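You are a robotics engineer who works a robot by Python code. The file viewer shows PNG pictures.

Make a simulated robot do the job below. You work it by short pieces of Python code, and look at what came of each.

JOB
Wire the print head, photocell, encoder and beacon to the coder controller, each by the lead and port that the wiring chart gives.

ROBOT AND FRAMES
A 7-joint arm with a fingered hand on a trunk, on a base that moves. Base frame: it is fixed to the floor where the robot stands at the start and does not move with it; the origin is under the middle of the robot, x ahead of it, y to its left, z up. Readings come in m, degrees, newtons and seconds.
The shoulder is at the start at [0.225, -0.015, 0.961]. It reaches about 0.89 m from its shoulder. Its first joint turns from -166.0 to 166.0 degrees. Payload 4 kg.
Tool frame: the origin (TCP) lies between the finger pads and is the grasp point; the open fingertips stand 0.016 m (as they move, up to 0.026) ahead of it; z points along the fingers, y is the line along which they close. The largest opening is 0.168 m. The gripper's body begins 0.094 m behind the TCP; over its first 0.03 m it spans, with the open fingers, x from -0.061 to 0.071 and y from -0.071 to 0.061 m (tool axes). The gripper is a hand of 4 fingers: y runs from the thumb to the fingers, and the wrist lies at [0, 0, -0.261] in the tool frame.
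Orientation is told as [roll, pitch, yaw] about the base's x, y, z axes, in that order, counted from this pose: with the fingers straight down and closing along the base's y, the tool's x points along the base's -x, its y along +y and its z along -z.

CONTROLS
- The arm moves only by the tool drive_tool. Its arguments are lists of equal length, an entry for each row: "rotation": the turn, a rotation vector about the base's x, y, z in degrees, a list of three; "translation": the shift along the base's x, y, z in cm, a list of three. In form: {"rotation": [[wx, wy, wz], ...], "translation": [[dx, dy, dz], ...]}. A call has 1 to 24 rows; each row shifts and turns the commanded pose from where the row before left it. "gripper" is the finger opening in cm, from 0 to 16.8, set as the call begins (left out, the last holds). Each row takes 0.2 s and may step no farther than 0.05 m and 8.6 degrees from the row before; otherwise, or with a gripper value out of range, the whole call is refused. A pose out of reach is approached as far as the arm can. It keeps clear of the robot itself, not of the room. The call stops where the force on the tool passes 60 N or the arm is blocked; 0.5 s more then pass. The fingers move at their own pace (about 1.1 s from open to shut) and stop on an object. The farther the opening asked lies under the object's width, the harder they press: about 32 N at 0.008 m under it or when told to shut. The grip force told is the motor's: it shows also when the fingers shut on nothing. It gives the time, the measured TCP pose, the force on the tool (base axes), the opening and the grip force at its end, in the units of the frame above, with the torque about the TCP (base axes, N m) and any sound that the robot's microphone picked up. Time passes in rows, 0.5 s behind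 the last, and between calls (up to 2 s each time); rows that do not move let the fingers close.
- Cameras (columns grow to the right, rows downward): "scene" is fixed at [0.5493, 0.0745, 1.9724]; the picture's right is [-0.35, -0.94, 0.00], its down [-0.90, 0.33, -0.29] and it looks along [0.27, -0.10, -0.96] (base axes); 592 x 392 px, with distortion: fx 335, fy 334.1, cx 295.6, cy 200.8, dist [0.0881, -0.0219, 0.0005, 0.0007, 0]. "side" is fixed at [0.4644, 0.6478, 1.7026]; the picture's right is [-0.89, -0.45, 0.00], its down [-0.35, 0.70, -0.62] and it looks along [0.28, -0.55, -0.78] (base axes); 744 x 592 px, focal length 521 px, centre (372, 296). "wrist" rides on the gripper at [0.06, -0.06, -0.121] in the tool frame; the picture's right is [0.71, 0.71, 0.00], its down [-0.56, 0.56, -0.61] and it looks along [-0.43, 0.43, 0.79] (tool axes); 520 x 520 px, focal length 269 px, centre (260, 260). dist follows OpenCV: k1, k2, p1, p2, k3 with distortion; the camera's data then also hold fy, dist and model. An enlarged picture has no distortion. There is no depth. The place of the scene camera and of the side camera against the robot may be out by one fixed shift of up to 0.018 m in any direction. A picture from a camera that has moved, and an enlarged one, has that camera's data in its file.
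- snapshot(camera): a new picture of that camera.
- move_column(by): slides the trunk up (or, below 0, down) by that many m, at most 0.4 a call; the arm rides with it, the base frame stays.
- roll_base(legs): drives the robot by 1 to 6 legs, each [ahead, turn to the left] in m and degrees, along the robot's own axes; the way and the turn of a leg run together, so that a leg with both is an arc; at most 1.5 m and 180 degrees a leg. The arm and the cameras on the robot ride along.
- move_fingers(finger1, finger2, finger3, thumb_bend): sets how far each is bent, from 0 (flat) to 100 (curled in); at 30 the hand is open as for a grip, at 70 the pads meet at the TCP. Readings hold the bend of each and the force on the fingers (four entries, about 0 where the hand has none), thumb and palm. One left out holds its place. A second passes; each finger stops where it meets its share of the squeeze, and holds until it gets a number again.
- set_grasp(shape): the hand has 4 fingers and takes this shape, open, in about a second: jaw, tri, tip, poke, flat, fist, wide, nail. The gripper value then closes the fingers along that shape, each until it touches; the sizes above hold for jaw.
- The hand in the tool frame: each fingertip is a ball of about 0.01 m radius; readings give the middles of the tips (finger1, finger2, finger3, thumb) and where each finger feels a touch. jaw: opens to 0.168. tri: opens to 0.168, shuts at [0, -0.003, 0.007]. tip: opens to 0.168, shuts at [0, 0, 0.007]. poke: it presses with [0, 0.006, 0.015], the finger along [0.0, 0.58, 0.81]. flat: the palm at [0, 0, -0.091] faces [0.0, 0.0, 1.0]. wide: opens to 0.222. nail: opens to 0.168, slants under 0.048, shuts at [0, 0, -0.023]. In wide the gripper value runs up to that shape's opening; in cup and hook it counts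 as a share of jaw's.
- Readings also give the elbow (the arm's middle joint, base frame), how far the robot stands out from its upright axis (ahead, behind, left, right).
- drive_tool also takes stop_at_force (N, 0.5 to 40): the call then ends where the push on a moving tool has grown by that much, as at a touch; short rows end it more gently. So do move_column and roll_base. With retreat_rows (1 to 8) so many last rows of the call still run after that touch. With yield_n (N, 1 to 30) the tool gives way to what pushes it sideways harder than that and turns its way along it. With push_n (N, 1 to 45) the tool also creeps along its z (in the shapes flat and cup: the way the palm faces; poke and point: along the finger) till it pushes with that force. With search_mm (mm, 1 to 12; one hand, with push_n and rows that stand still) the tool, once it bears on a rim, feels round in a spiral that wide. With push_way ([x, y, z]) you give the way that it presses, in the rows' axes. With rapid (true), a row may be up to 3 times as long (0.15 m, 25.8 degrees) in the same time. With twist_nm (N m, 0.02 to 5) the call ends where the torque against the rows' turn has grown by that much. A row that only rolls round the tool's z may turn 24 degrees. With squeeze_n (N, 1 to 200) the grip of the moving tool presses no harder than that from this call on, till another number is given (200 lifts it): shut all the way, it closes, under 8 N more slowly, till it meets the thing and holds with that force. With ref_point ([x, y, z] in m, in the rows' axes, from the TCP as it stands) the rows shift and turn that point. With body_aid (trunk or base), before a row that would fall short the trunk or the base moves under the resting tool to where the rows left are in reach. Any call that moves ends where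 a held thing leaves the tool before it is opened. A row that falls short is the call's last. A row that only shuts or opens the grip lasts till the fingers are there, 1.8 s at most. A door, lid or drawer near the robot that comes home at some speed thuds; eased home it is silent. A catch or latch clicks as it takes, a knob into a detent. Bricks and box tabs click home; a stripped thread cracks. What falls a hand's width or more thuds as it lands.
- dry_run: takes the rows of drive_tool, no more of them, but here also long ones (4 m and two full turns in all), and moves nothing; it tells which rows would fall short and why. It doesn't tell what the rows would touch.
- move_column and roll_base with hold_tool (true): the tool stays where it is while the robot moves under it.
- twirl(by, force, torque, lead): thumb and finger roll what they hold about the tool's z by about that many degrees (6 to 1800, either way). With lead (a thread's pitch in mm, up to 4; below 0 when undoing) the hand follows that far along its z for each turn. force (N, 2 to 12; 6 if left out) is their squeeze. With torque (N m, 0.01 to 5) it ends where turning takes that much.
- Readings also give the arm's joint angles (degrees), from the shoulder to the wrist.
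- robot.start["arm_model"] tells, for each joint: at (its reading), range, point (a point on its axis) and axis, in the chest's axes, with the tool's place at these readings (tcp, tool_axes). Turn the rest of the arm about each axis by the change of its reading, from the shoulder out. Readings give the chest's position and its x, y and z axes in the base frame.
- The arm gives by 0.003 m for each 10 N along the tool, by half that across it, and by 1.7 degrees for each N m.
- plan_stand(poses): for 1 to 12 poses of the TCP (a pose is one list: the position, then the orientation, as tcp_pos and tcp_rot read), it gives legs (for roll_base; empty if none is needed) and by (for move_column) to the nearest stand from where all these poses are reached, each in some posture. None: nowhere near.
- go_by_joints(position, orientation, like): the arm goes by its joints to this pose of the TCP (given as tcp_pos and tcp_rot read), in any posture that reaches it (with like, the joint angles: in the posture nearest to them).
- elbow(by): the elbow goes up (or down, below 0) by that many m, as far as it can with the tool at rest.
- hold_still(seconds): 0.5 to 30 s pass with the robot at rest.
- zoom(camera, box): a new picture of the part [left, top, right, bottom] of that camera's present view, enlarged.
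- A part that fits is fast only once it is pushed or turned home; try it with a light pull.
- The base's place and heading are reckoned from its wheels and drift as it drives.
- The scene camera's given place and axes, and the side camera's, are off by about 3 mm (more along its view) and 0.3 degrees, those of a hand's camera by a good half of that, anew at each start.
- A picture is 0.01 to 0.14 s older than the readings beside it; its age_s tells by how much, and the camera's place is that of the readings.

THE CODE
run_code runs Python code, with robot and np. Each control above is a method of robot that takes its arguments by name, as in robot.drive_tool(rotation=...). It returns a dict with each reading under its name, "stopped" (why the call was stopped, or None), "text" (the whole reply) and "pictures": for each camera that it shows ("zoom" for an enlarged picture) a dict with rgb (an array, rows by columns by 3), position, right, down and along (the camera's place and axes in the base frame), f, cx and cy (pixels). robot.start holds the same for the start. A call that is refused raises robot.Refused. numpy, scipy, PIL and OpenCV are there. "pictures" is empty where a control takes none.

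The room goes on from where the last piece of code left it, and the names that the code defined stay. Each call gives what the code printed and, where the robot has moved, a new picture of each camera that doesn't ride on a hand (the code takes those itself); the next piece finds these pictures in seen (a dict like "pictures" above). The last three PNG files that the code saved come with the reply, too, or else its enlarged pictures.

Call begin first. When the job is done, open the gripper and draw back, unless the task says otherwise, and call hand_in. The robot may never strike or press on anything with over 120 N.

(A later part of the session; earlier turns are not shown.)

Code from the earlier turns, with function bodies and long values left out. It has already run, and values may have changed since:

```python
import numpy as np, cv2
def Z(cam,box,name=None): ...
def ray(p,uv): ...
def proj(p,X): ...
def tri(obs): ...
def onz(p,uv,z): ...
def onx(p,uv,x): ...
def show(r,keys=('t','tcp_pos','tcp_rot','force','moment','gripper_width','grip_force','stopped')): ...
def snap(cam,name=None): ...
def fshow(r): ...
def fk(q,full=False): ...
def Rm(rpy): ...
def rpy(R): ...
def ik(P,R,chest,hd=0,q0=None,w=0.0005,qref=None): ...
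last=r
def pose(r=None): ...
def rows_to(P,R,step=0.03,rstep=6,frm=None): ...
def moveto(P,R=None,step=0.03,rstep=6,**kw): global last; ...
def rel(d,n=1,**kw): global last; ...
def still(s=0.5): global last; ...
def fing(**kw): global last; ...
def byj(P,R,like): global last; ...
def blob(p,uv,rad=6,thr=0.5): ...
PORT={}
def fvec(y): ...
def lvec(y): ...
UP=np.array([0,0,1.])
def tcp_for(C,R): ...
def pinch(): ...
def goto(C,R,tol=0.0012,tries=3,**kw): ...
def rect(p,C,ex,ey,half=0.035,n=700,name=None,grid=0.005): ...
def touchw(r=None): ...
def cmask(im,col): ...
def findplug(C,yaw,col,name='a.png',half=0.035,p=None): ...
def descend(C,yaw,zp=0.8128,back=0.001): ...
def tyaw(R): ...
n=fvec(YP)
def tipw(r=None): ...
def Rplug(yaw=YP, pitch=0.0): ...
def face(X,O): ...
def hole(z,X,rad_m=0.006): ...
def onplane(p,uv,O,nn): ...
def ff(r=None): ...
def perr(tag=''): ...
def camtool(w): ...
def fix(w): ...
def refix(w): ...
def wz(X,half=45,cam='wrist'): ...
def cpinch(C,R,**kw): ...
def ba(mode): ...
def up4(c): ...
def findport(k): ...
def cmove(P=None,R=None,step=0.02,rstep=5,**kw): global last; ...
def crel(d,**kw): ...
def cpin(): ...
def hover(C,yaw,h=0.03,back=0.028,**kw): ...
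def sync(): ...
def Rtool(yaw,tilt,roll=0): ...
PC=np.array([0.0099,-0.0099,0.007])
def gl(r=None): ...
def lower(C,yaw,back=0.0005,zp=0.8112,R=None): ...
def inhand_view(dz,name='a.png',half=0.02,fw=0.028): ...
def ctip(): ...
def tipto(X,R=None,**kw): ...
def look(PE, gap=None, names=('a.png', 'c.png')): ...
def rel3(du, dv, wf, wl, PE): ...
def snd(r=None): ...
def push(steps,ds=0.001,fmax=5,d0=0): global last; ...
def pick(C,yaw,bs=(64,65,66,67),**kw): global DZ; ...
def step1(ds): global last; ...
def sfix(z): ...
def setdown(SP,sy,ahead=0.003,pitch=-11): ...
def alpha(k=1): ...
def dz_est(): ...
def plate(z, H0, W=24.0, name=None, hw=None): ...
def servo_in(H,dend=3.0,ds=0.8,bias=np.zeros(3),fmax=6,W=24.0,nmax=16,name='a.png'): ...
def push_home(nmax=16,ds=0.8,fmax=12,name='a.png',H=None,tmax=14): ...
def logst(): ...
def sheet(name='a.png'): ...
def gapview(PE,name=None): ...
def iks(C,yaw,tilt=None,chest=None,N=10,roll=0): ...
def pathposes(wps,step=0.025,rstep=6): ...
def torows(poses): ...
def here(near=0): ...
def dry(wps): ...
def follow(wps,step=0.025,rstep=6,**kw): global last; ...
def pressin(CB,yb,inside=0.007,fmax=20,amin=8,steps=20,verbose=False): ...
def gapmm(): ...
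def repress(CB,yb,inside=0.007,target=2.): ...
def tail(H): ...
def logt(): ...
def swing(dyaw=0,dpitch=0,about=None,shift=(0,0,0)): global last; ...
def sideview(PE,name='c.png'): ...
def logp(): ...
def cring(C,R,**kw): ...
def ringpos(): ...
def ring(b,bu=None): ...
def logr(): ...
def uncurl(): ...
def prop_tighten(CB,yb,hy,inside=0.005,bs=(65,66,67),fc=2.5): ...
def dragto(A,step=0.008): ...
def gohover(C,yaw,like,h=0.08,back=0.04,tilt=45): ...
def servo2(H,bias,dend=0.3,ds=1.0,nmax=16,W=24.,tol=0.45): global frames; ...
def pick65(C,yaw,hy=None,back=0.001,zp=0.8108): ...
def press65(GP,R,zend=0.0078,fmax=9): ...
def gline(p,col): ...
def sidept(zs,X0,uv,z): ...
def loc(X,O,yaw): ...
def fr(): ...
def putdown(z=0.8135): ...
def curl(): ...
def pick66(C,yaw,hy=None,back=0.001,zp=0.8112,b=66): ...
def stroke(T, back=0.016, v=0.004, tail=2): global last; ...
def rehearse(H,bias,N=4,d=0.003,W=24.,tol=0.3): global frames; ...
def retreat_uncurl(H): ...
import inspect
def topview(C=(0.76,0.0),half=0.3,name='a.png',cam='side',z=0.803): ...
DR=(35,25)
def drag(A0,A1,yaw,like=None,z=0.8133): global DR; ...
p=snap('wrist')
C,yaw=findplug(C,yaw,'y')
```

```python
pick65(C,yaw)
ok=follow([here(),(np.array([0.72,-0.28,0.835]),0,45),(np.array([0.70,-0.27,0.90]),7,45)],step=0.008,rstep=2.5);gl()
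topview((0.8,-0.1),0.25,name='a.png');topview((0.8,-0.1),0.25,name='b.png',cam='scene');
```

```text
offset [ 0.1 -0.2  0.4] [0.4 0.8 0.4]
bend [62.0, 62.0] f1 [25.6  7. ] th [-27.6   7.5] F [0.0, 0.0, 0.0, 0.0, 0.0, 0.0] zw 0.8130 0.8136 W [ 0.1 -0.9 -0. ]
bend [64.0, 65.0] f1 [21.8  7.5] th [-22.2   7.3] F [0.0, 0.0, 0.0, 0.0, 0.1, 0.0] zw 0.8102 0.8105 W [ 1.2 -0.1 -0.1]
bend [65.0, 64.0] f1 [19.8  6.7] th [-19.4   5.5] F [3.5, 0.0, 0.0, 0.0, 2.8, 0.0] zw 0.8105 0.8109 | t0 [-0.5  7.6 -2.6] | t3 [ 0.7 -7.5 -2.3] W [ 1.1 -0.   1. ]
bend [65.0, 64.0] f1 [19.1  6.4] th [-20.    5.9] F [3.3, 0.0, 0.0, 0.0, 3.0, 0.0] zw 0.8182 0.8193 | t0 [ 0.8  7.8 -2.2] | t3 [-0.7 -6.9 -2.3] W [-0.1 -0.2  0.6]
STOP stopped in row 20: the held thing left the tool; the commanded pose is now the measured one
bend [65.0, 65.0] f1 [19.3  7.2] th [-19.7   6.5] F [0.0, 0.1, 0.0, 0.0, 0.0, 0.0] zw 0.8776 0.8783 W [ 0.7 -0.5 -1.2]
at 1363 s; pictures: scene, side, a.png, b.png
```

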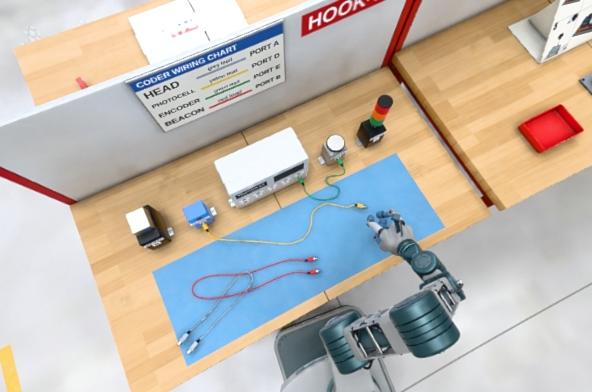

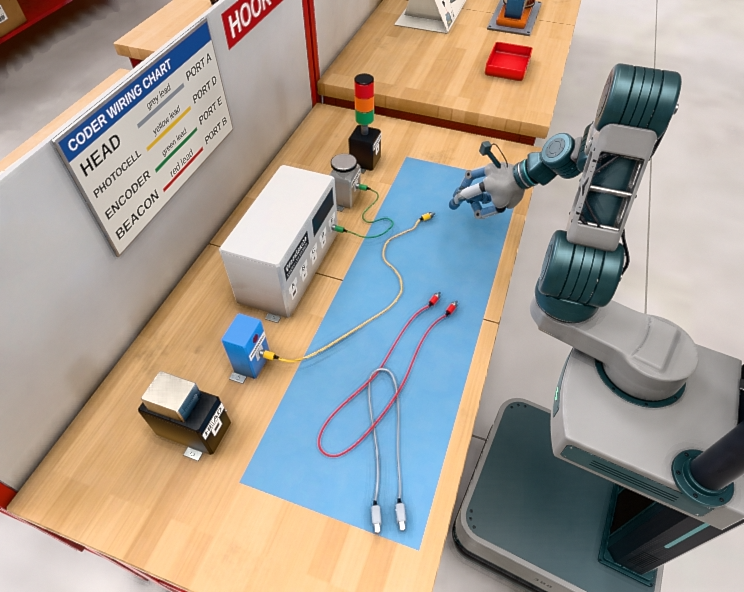

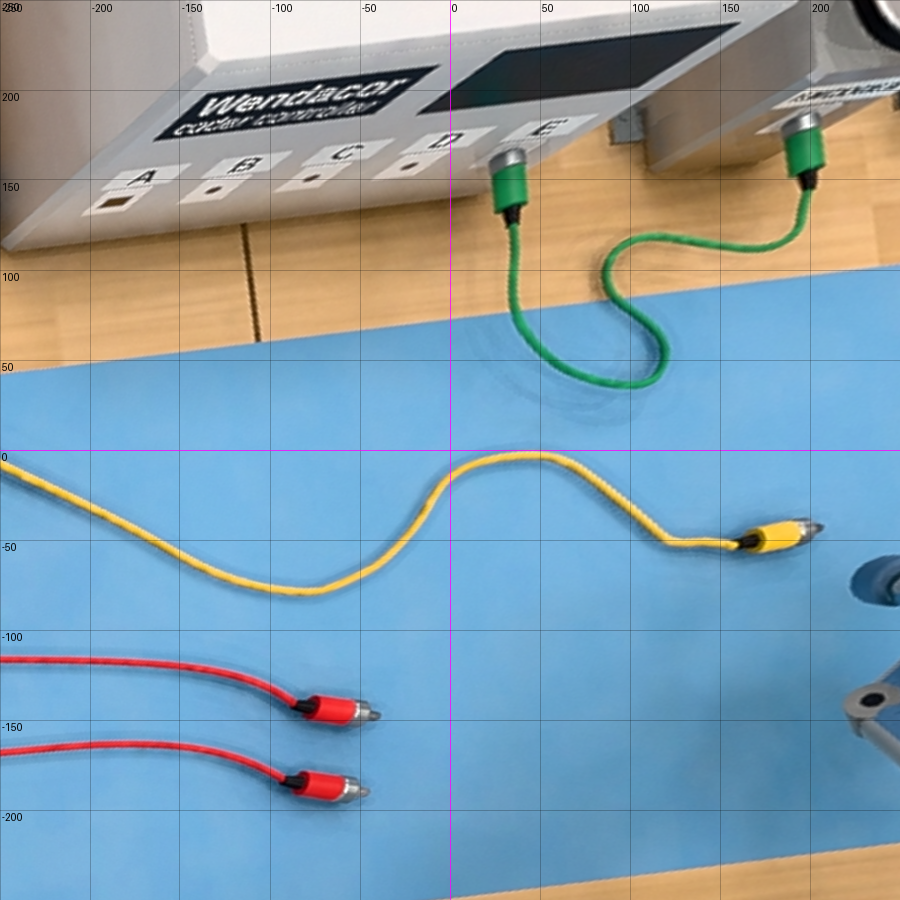

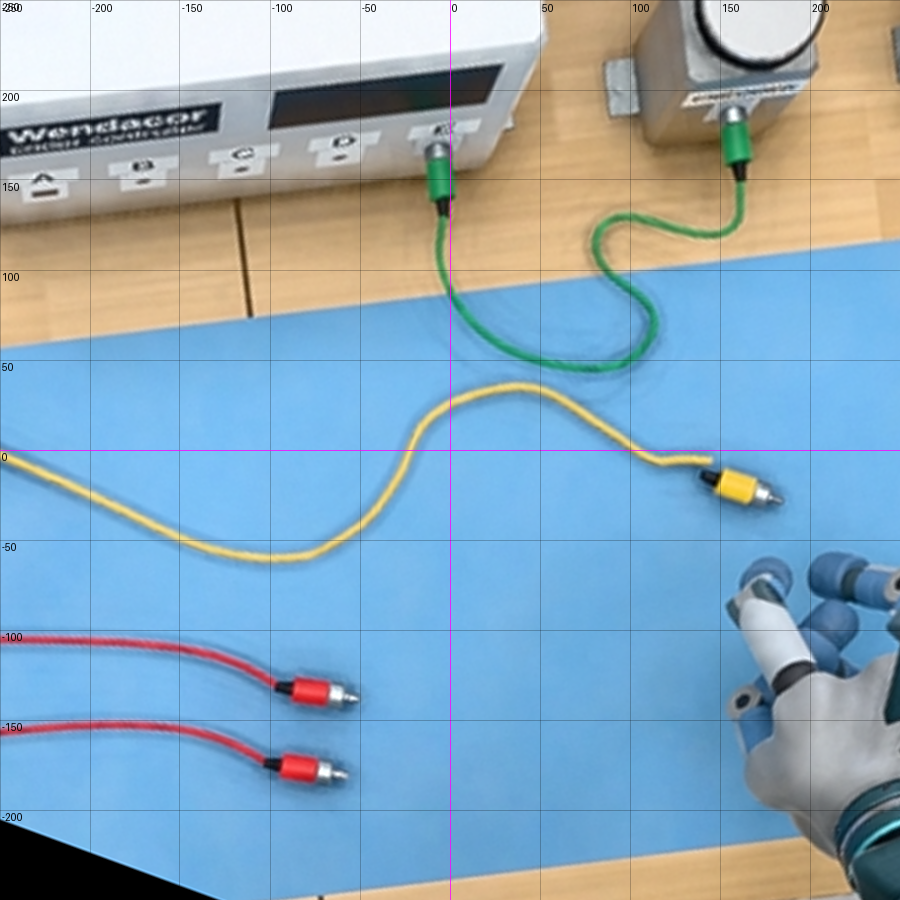

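```python
still(2.0);fing(finger1=62,thumb_bend=62);sync()
topview((0.8,-0.1),0.25,name='a.png');zs=sideview(PORT['pho'])
```

```text
at 1367 s; pictures: scene, side, a.png, c.png
```

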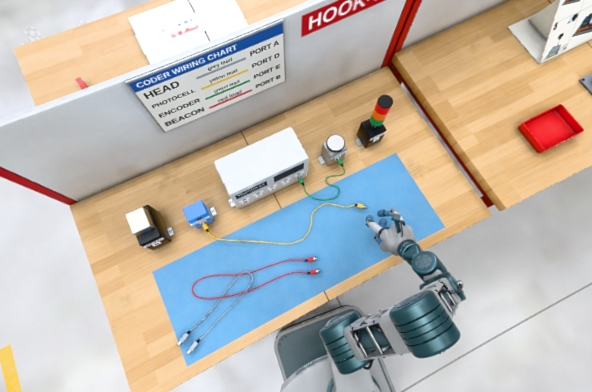

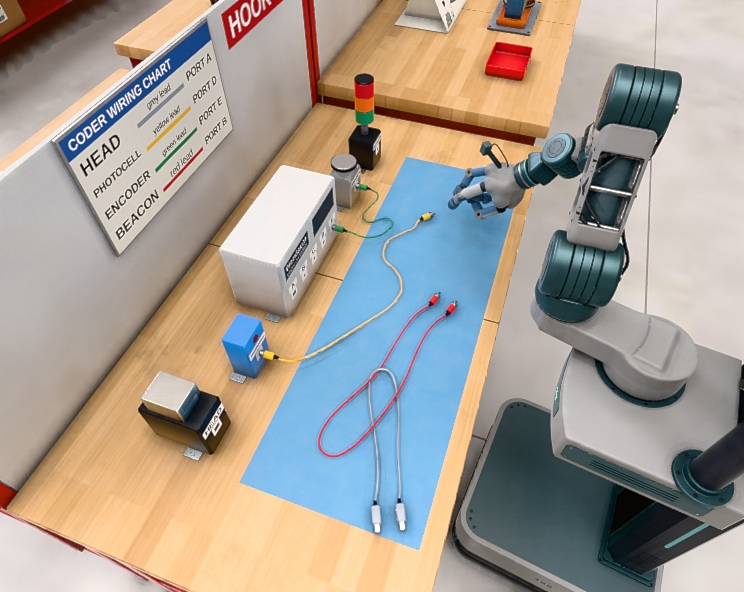

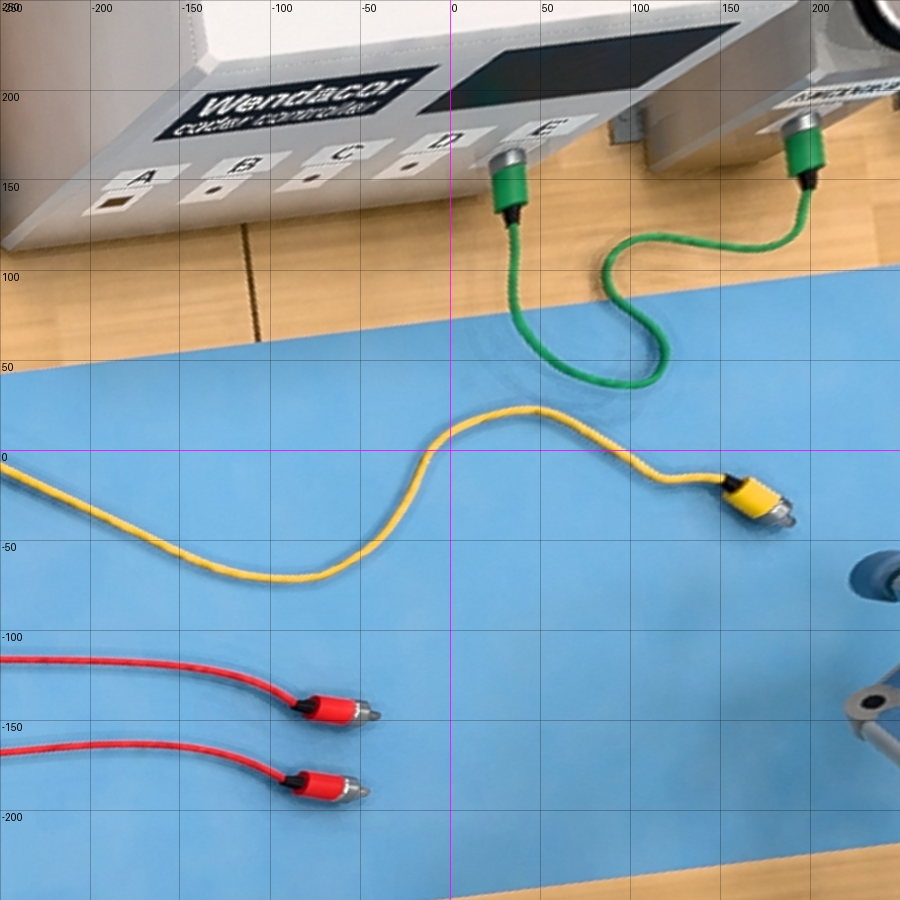

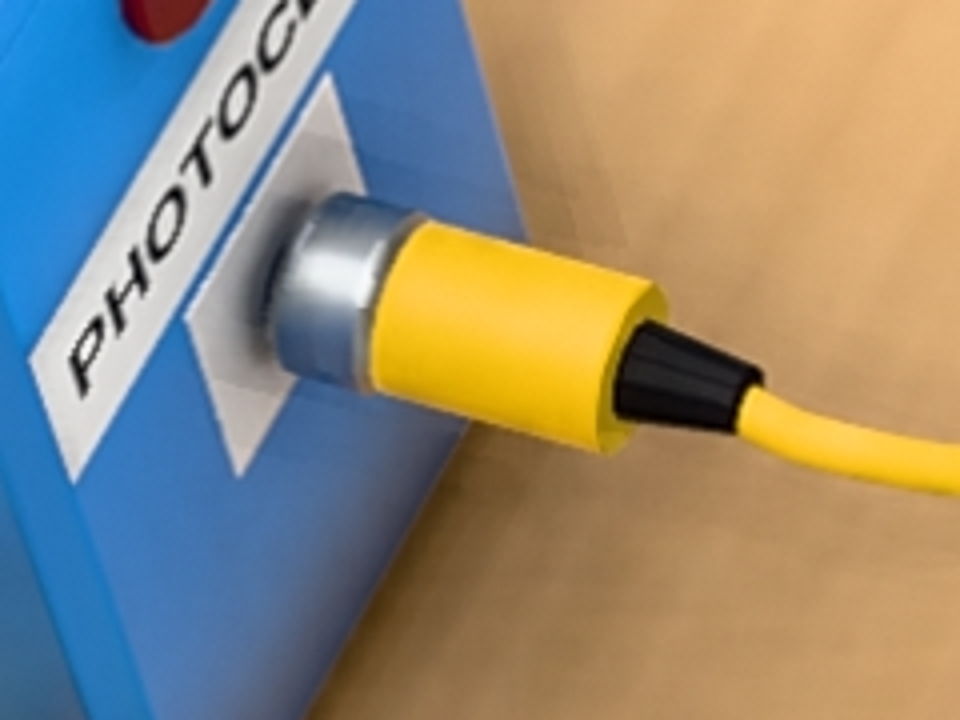

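```python
p=robot.start['pictures']['side'];p=dict(p)
rect(sfix(p),np.array([0.72,0.0,0.803]),-lvec(0),fvec(0),half=0.5,n=1000,name='a.png',grid=0.1);
p=snap('side');rect(sfix(p),np.array([0.72,0.0,0.803]),-lvec(0),fvec(0),half=0.5,n=1000,name='b.png',grid=0.1);
```

```text
at 1367 s; pictures: a.png, b.png
```

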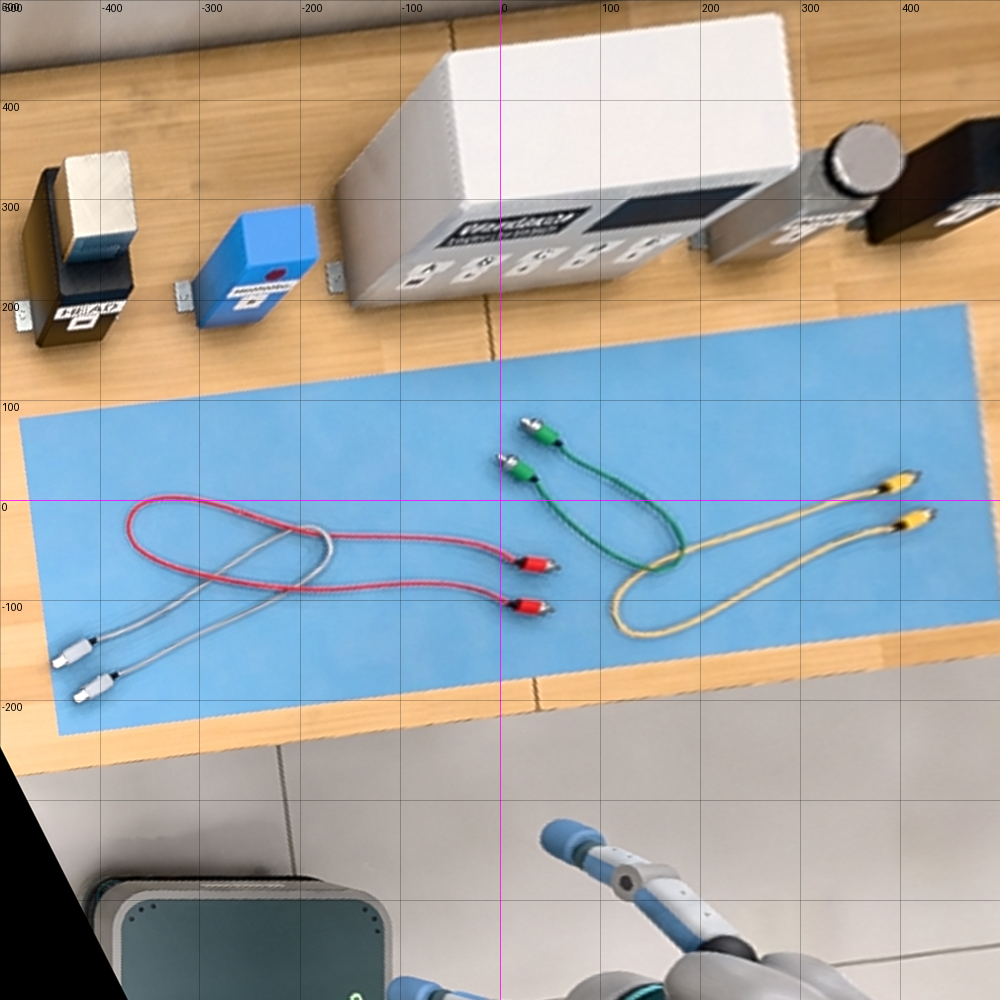

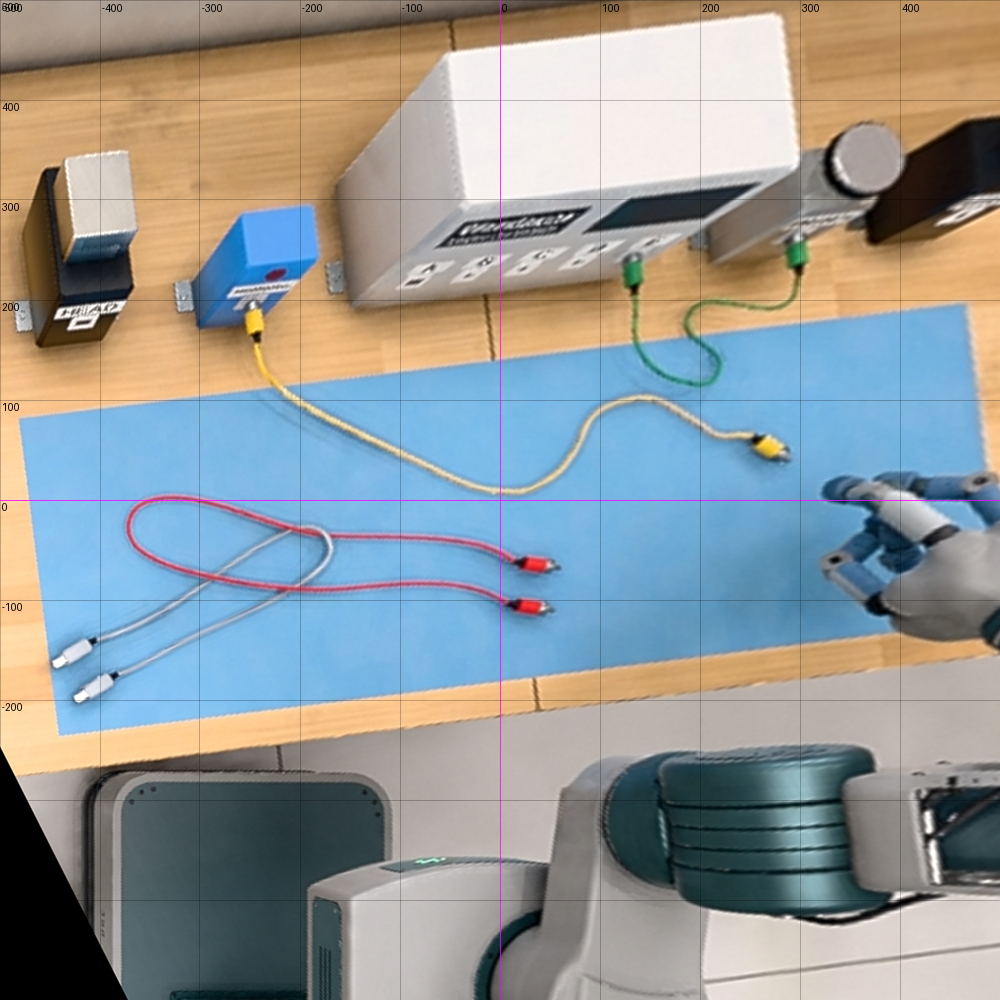

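```python
C=np.array([0.774,-0.269,0.807]);yaw=57
for y_ in (57,110,170):
    R=Rtool(y_,12);print(y_,np.round(ik(tcp_for(C+[0,0,0.005],R),R,[-5,40,25,100,-20,40,60-y_+30])[0] if False else 0))
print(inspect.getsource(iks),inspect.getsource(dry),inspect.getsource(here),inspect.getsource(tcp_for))
```

```text
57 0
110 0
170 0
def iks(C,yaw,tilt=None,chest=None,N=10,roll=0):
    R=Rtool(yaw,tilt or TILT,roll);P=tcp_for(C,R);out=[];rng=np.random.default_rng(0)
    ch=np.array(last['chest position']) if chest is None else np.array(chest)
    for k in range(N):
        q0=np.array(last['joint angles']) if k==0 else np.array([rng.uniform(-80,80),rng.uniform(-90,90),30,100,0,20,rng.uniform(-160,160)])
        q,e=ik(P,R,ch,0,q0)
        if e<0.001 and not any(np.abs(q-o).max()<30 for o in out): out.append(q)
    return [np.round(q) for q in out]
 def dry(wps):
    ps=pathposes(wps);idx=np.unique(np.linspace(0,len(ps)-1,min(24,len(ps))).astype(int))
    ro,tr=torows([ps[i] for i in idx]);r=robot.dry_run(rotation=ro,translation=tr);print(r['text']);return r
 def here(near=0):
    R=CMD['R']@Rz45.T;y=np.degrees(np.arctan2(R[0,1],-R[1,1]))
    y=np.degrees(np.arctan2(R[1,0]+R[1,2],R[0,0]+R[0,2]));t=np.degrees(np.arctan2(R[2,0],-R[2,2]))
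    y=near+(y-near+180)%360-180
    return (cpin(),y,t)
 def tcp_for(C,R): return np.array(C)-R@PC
at 1367 s; pictures: none, as the robot has not moved
```

```python
for y_ in (57,110,170):
    print(y_,iks(C+[0,0,0.005],y_,12,N=14))
print(PC, last['chest position'], last['joint angles'])
```

```text
57 [array([ 20.,  22.,  37.,  93., -19.,  51.,  50.]), array([ 61., -34.,  41.,  86., -19.,  50.,  66.])]
110 [array([ 22.,  15.,  48.,  73., -18.,  68.,   4.])]
170 [array([ 33., -12.,  51.,  68.,   8.,  73., -64.])]
[ 0.0099 -0.0099  0.007 ] [0.188, -0.0, 1.0371] [8.3, 73.4, 19.7, 132.6, -47.4, 17.0, 67.3]
at 1367 s; pictures: none, as the robot has not moved
```

```python
gohover(C,57,[20,22,37,93,-19,51,50],h=0.08,back=0.0,tilt=12)
cpinch(C+[0,0,0.035]+0.004*fvec(57),Rtool(57,12),step=0.012);cmove()
C,yaw=findplug(C,57,'y');print(C,yaw,last['joint angles'])
snap('wrist','b.png');
```

```text
[26.6, 14.2, 29.4, 89.5, -25.1, 60.4, 59.0] None
width 0.0135 len 0.0211 off [-0.0043  0.0026] dyaw -2.0
[ 0.7718 -0.2645  0.807 ] 55.0 [25.6, 13.9, 33.1, 93.0, -20.0, 53.5, 54.5]
at 1371 s; pictures: scene, side, a.png, b.png
```

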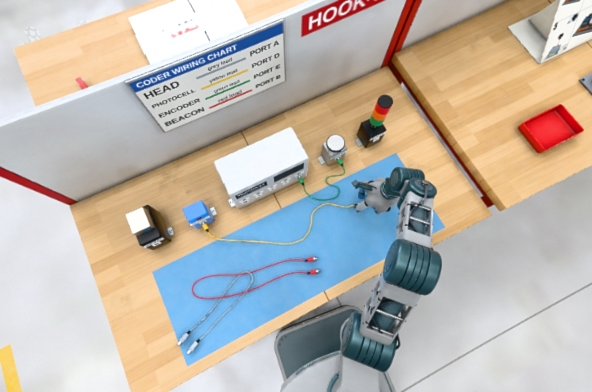

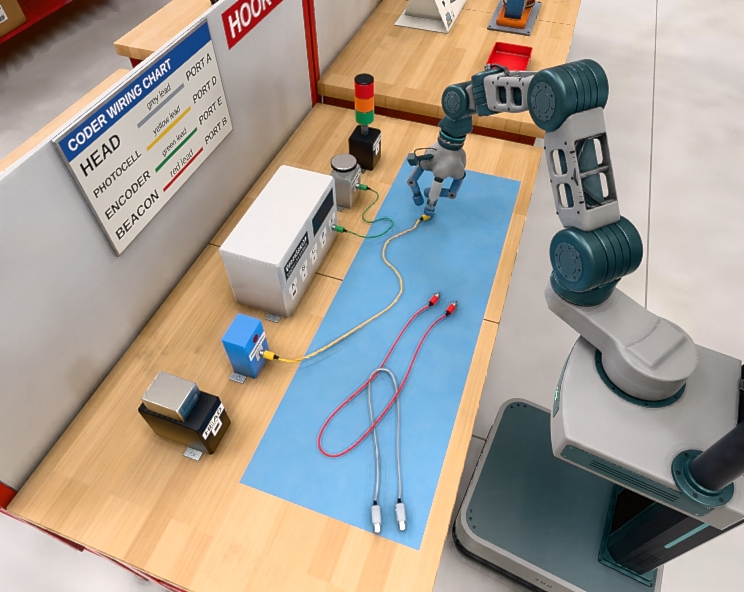

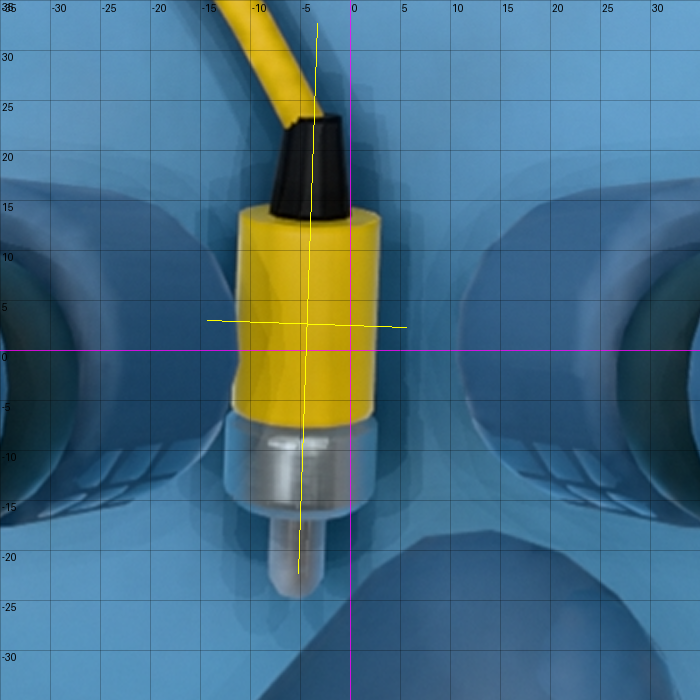

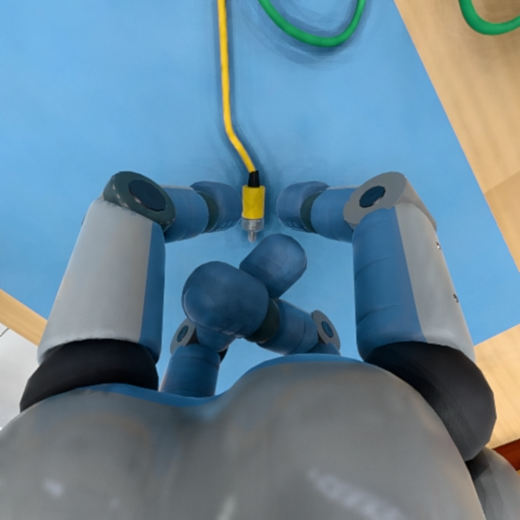

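```python
def pickrev(C,yaw,tilt=12,zp=0.8112):
    lower(C,yaw,back=0.0,zp=zp,R=Rtool(yaw,tilt))
    for b in (64,65):
        fing(finger1=b,thumb_bend=b);gl()
    crel([0,0,0.005],step=0.002);gl()
pickrev(C,yaw)
snap('wrist','b.png')
z_=0.8165
ok=follow([here(),(np.array([0.772,-0.255,z_]),110,12),(np.array([0.775,-0.235,z_]),172,12)],step=0.006,rstep=4);gl()
snap('wrist','c.png')
if ok: putdown(0.8125)
topview((0.8,-0.1),0.25,name='a.png');
```

```text
offset [0.4 0.1 0.7] [0.3 1.  0.8]
bend [62.0, 62.0] f1 [26.   7.4] th [-26.2   7. ] F [0.2, 0.1, 0.1, 0.0, 0.9, 0.0] zw 0.8105 0.8110 | t3 [  5.2   5.7 -11.3] W [-0.6  0.5  1.3]
bend [65.0, 61.0] f1 [20.2  6.1] th [-26.9   6. ] F [0.3, 0.1, 0.0, 0.0, 0.0, 0.0] zw 0.8110 0.8121 W [ 0.5 -0.5  0.7]
bend [68.0, 60.0] f1 [15.5  4.9] th [-31.5   7.1] F [0.2, 0.0, 0.1, 0.0, 0.0, 0.0] zw 0.8114 0.8113 W [ 0.  -0.6  0.5]
bend [68.0, 60.0] f1 [15.5  4.9] th [-31.1   6.4] F [0.0, 0.0, 0.1, 0.0, 0.0, 0.0] zw 0.8167 0.8174 W [0.5 0.4 0.1]
[35.6, -18.8, 48.0, 71.8, 5.7, 72.2, -59.2]
bend [65.0, 65.0] f1 [19.9  7.5] th [-19.9   7.1] F [0.0, 0.0, 0.0, 0.1, 0.3, 0.0] zw 0.8169 0.8172 W [-0.5  0.7  0.9]
at 1390 s; pictures: scene, side, b.png, c.png, a.png
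```

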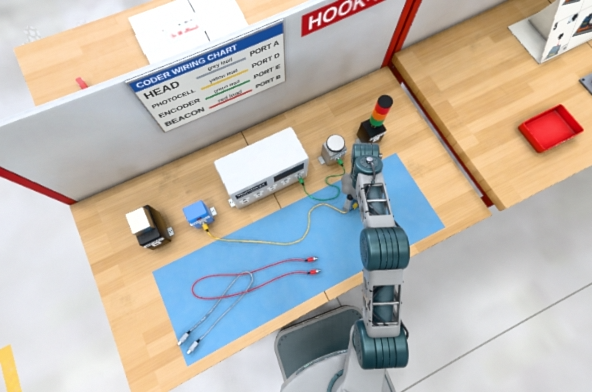

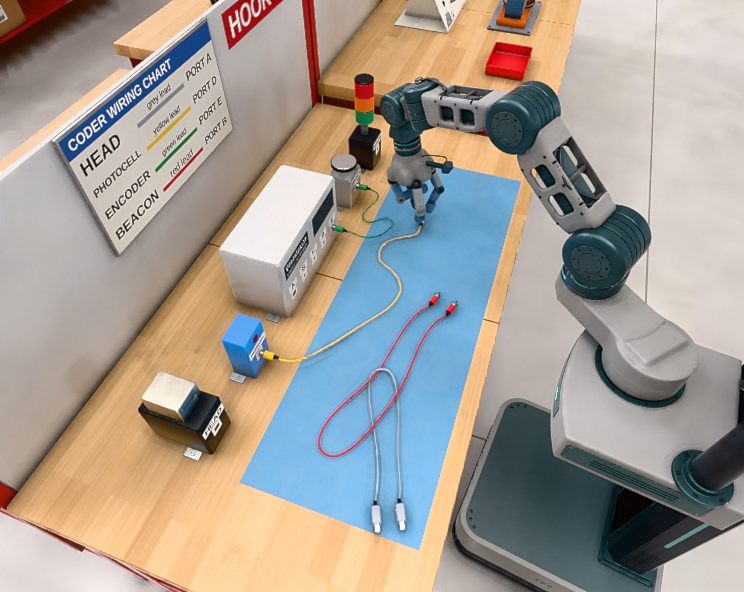

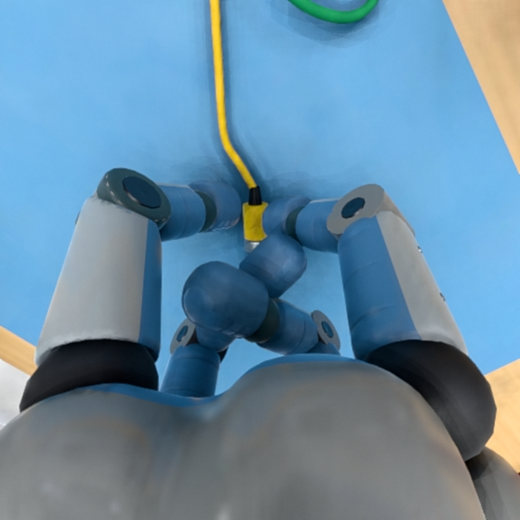

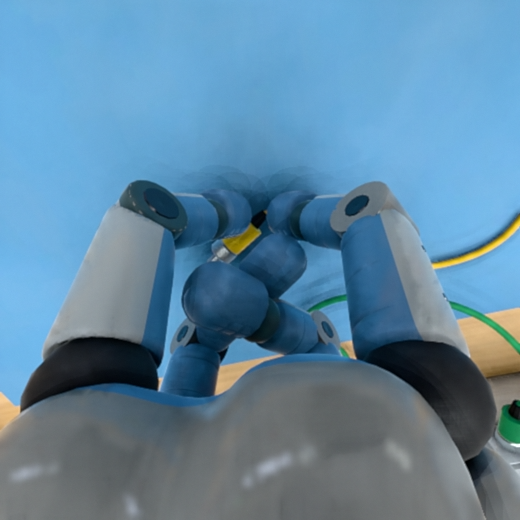

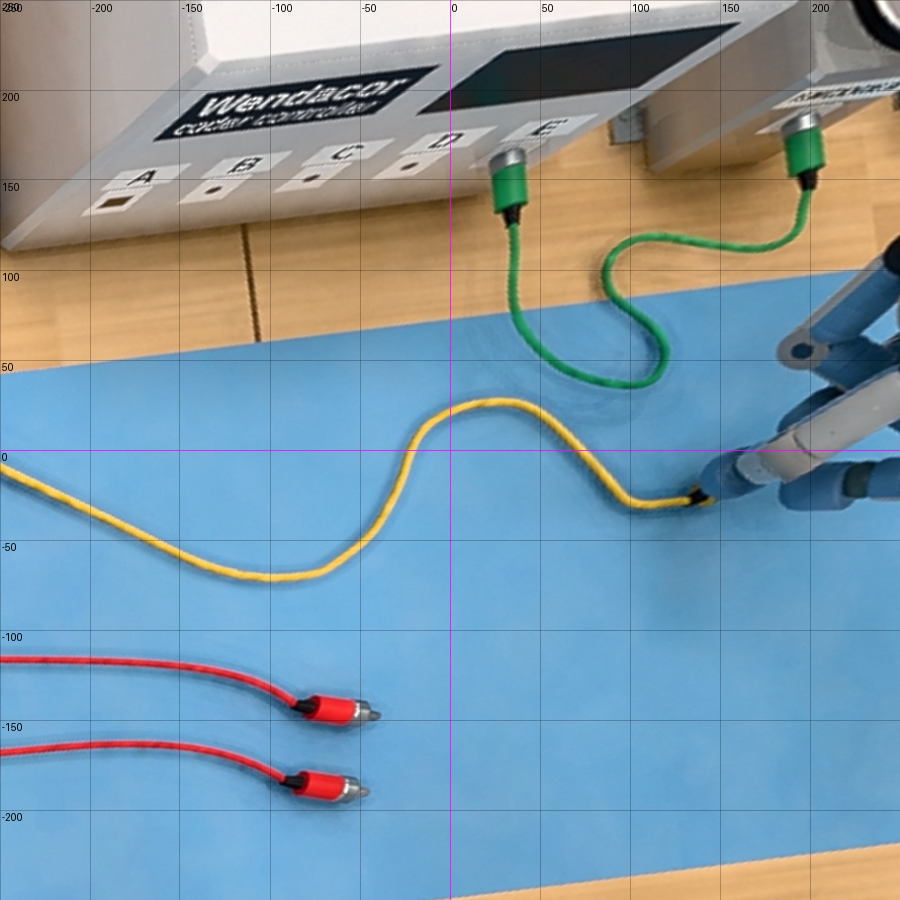

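```python
crel([0,0,0.04])
C=np.array([0.783,-0.253,0.807])
print(iks(C+[0,0,0.005],-60,45,N=14))
gohover(C,-60,[-20,50,25,120,-20,10,140],h=0.08,back=0.03)
hover(C,-60,h=0.035,back=0.022,step=0.012);C,yaw=findplug(C,-60,'y');print(C,yaw,last['joint angles'])
snap('wrist','b.png');
```

```text
[array([  50.,  -67.,   38.,  119.,   44.,    8., -160.]), array([-57.,  86.,  45.,  98.,  22.,  -3., 160.])]
[-60.4, 86.1, 30.5, 103.6, 23.5, 5.6, 158.2] None
width 0.0136 len 0.0215 off [-0.0007 -0.0091] dyaw -4.5
[ 0.779  -0.2448  0.807 ] -64.5 [-57.0, 83.5, 36.9, 104.9, 22.9, -1.6, 160.6]
at 1397 s; pictures: scene, side, a.png, b.png
```

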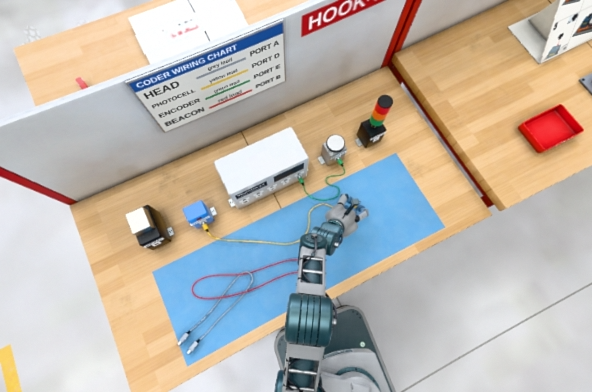

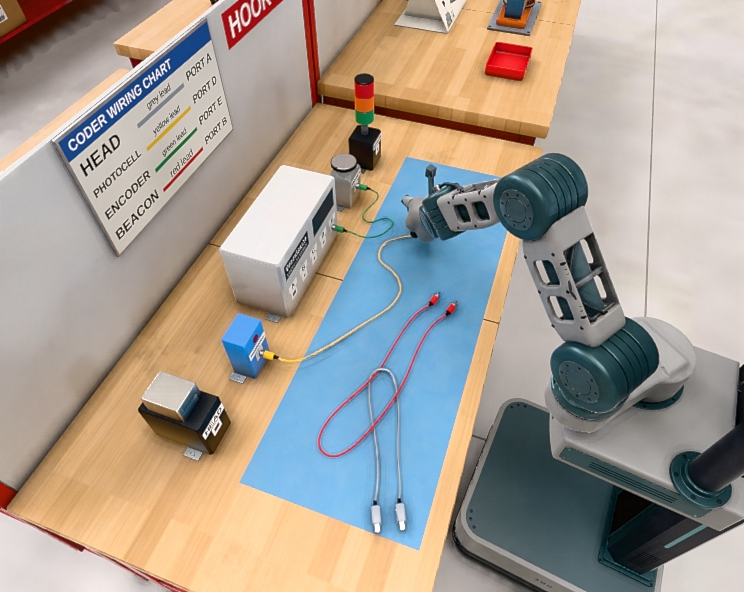

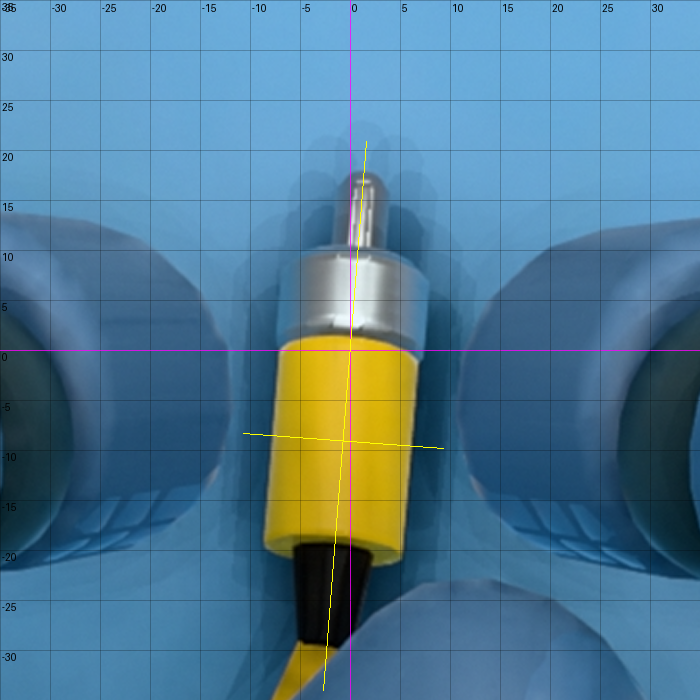

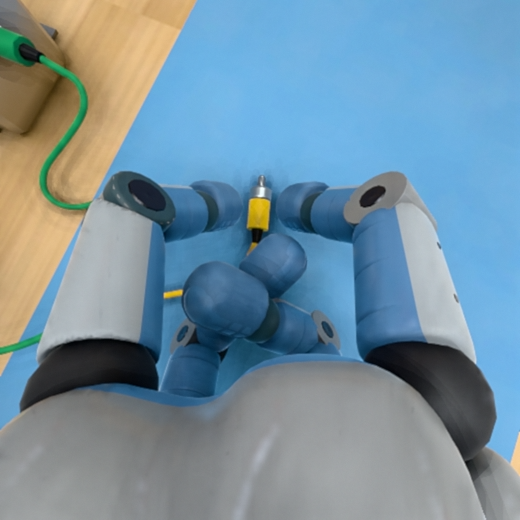

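```python
pick65(C,yaw,hy=-62)
ok=follow([here(),(np.array([0.775,-0.215,0.822]),-20,45),(np.array([0.78,-0.15,0.835]),7,45),(np.array([0.79,-0.07,0.86]),7,45)],step=0.008,rstep=2.5);gl()
def two(Cc=(0.8,0.0),half=0.22):
    topview(Cc,half,name='a.png');topview(Cc,half,name='b.png',cam='scene');snap('wrist','c.png')
two()
```

```text
offset [-0.5  0.9 -0. ] [0.6 0.7 0.9]
bend [62.0, 62.0] f1 [26.5  5.8] th [-27.    6.3] F [0.0, 0.0, 0.0, 0.0, 0.1, 0.0] zw 0.8156 0.8154 W [-0.5 -0.7 -0.2]
bend [64.0, 65.0] f1 [23.   5.1] th [-21.7   7.4] F [0.1, 0.0, 0.1, 0.1, 0.0, 0.0] zw 0.8140 0.8119 W [ 0.8 -0.1  0.7]
bend [65.0, 64.0] f1 [18.8  7.1] th [-20.4   5.7] F [3.3, 0.0, 0.1, 0.1, 2.3, 0.0] zw 0.8113 0.8130 | t0 [ 0.6  6.7 -2.7] | t3 [-0.8 -8.1 -3.5] W [ 0.3 -0.7  2.2]
bend [66.0, 64.0] f1 [18.8  7.1] th [-20.4   5.7] F [2.8, 0.0, 0.0, 0.0, 2.5, 0.0] zw 0.8177 0.8193 | t0 [ 0.3  7.1 -1.8] | t3 [-0.5 -7.4 -3.7] W [ 0.  -0.4 -0.6]
[-55.8, 105.8, 30.3, 117.8, -36.6, 2.6, 89.8]
bend [66.0, 64.0] f1 [18.8  7.1] th [-20.4   5.7] F [2.5, 0.0, 0.1, 0.1, 2.4, 0.1] zw 0.8611 0.8629 | t0 [ 1.1  7.4 -1.9] | t3 [-0.4 -7.6 -3.3] W [-0.4  0.2 -0.1]
at 1414 s; pictures: scene, side, a.png, b.png, c.png
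```

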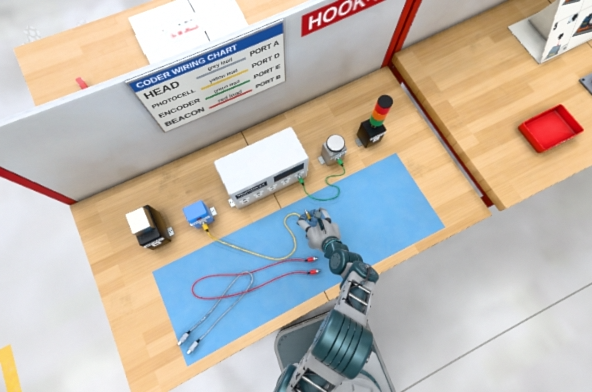

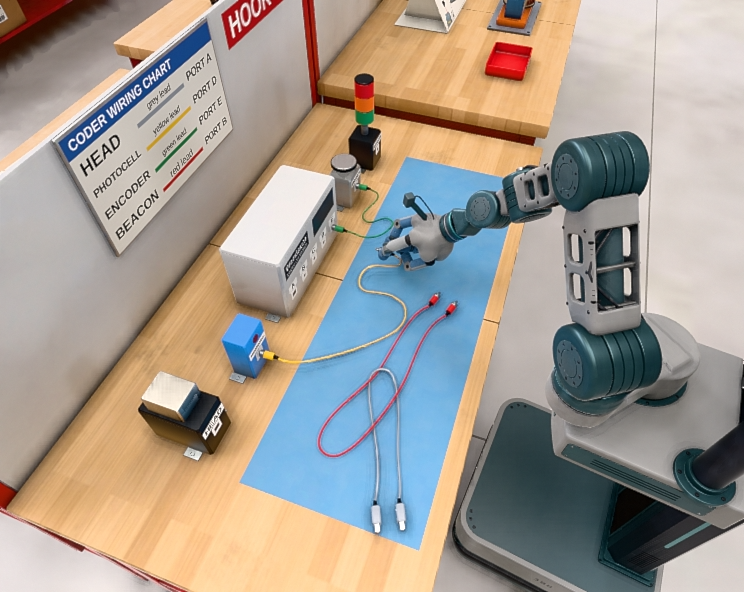

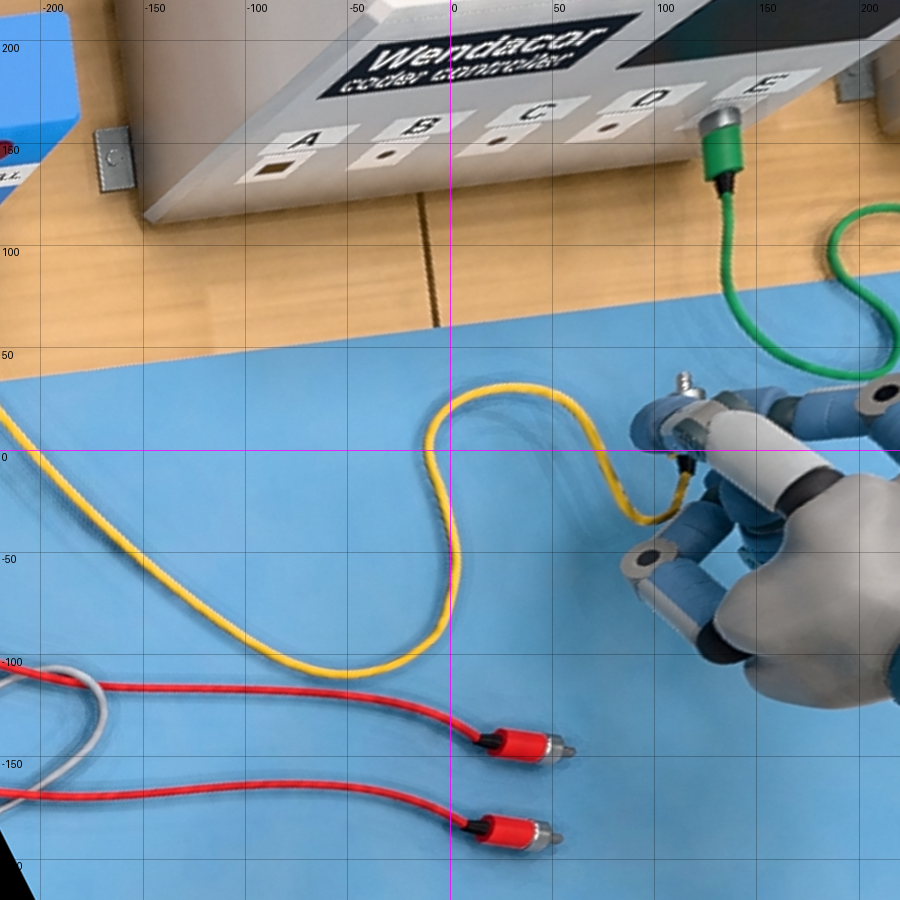

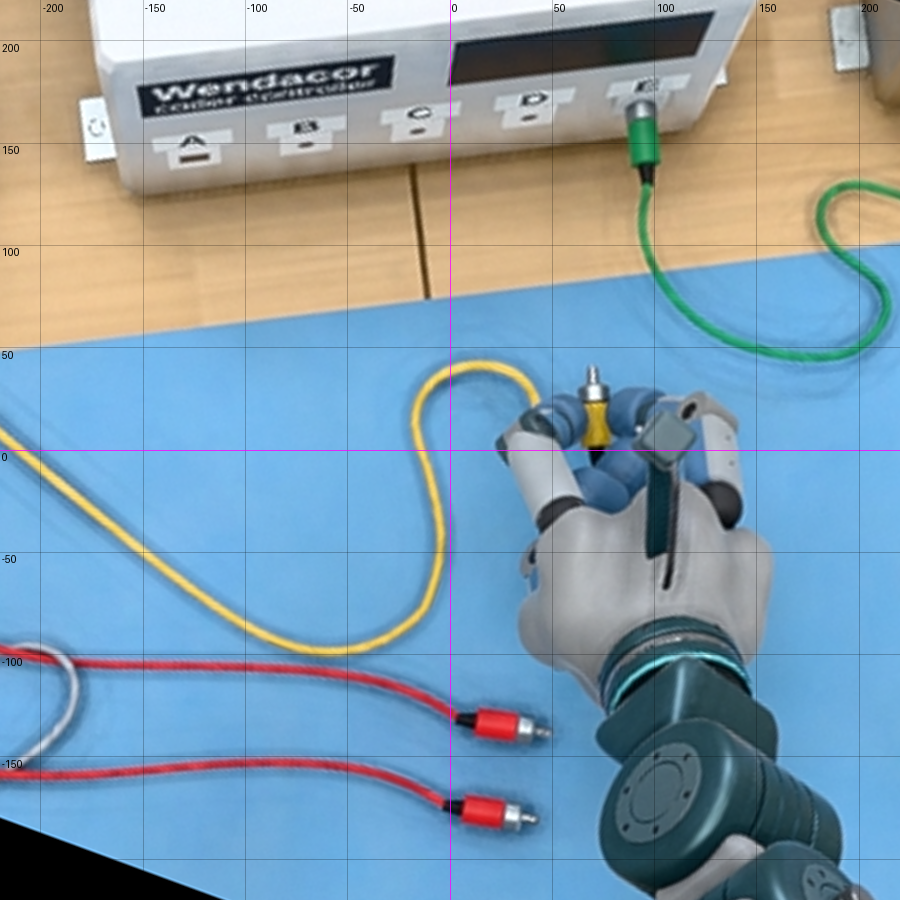

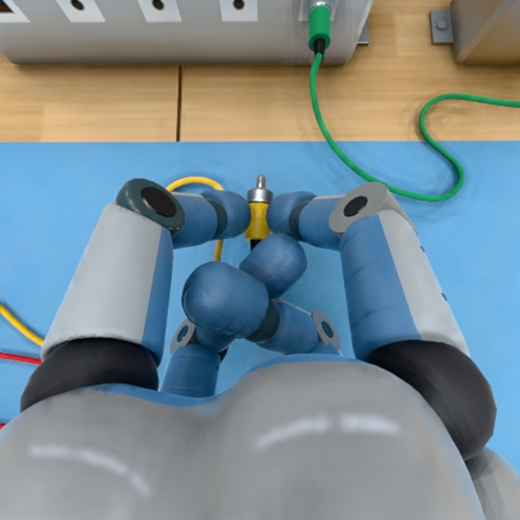

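```python
PE=PORT['D']
ok=follow([here(),(np.array([0.82,-0.052,0.857]),7,45),(PE-0.06*n+0.005*UP,7,45)],step=0.008,rstep=2.5);gl()
two((0.82,0.02),0.2)
```

```text
[-51.5, 88.6, 34.9, 107.2, -29.7, 2.0, 101.9]
bend [66.0, 64.0] f1 [18.8  7.1] th [-20.4   5.7] F [2.5, 0.0, 0.0, 0.0, 2.2, 0.0] zw 0.8542 0.8559 | t0 [ 0.5  7.6 -2.4] | t3 [-1.  -7.3 -3.3] W [-0.   0.7  0.6]
at 1417 s; pictures: scene, side, a.png, b.png, c.png
```

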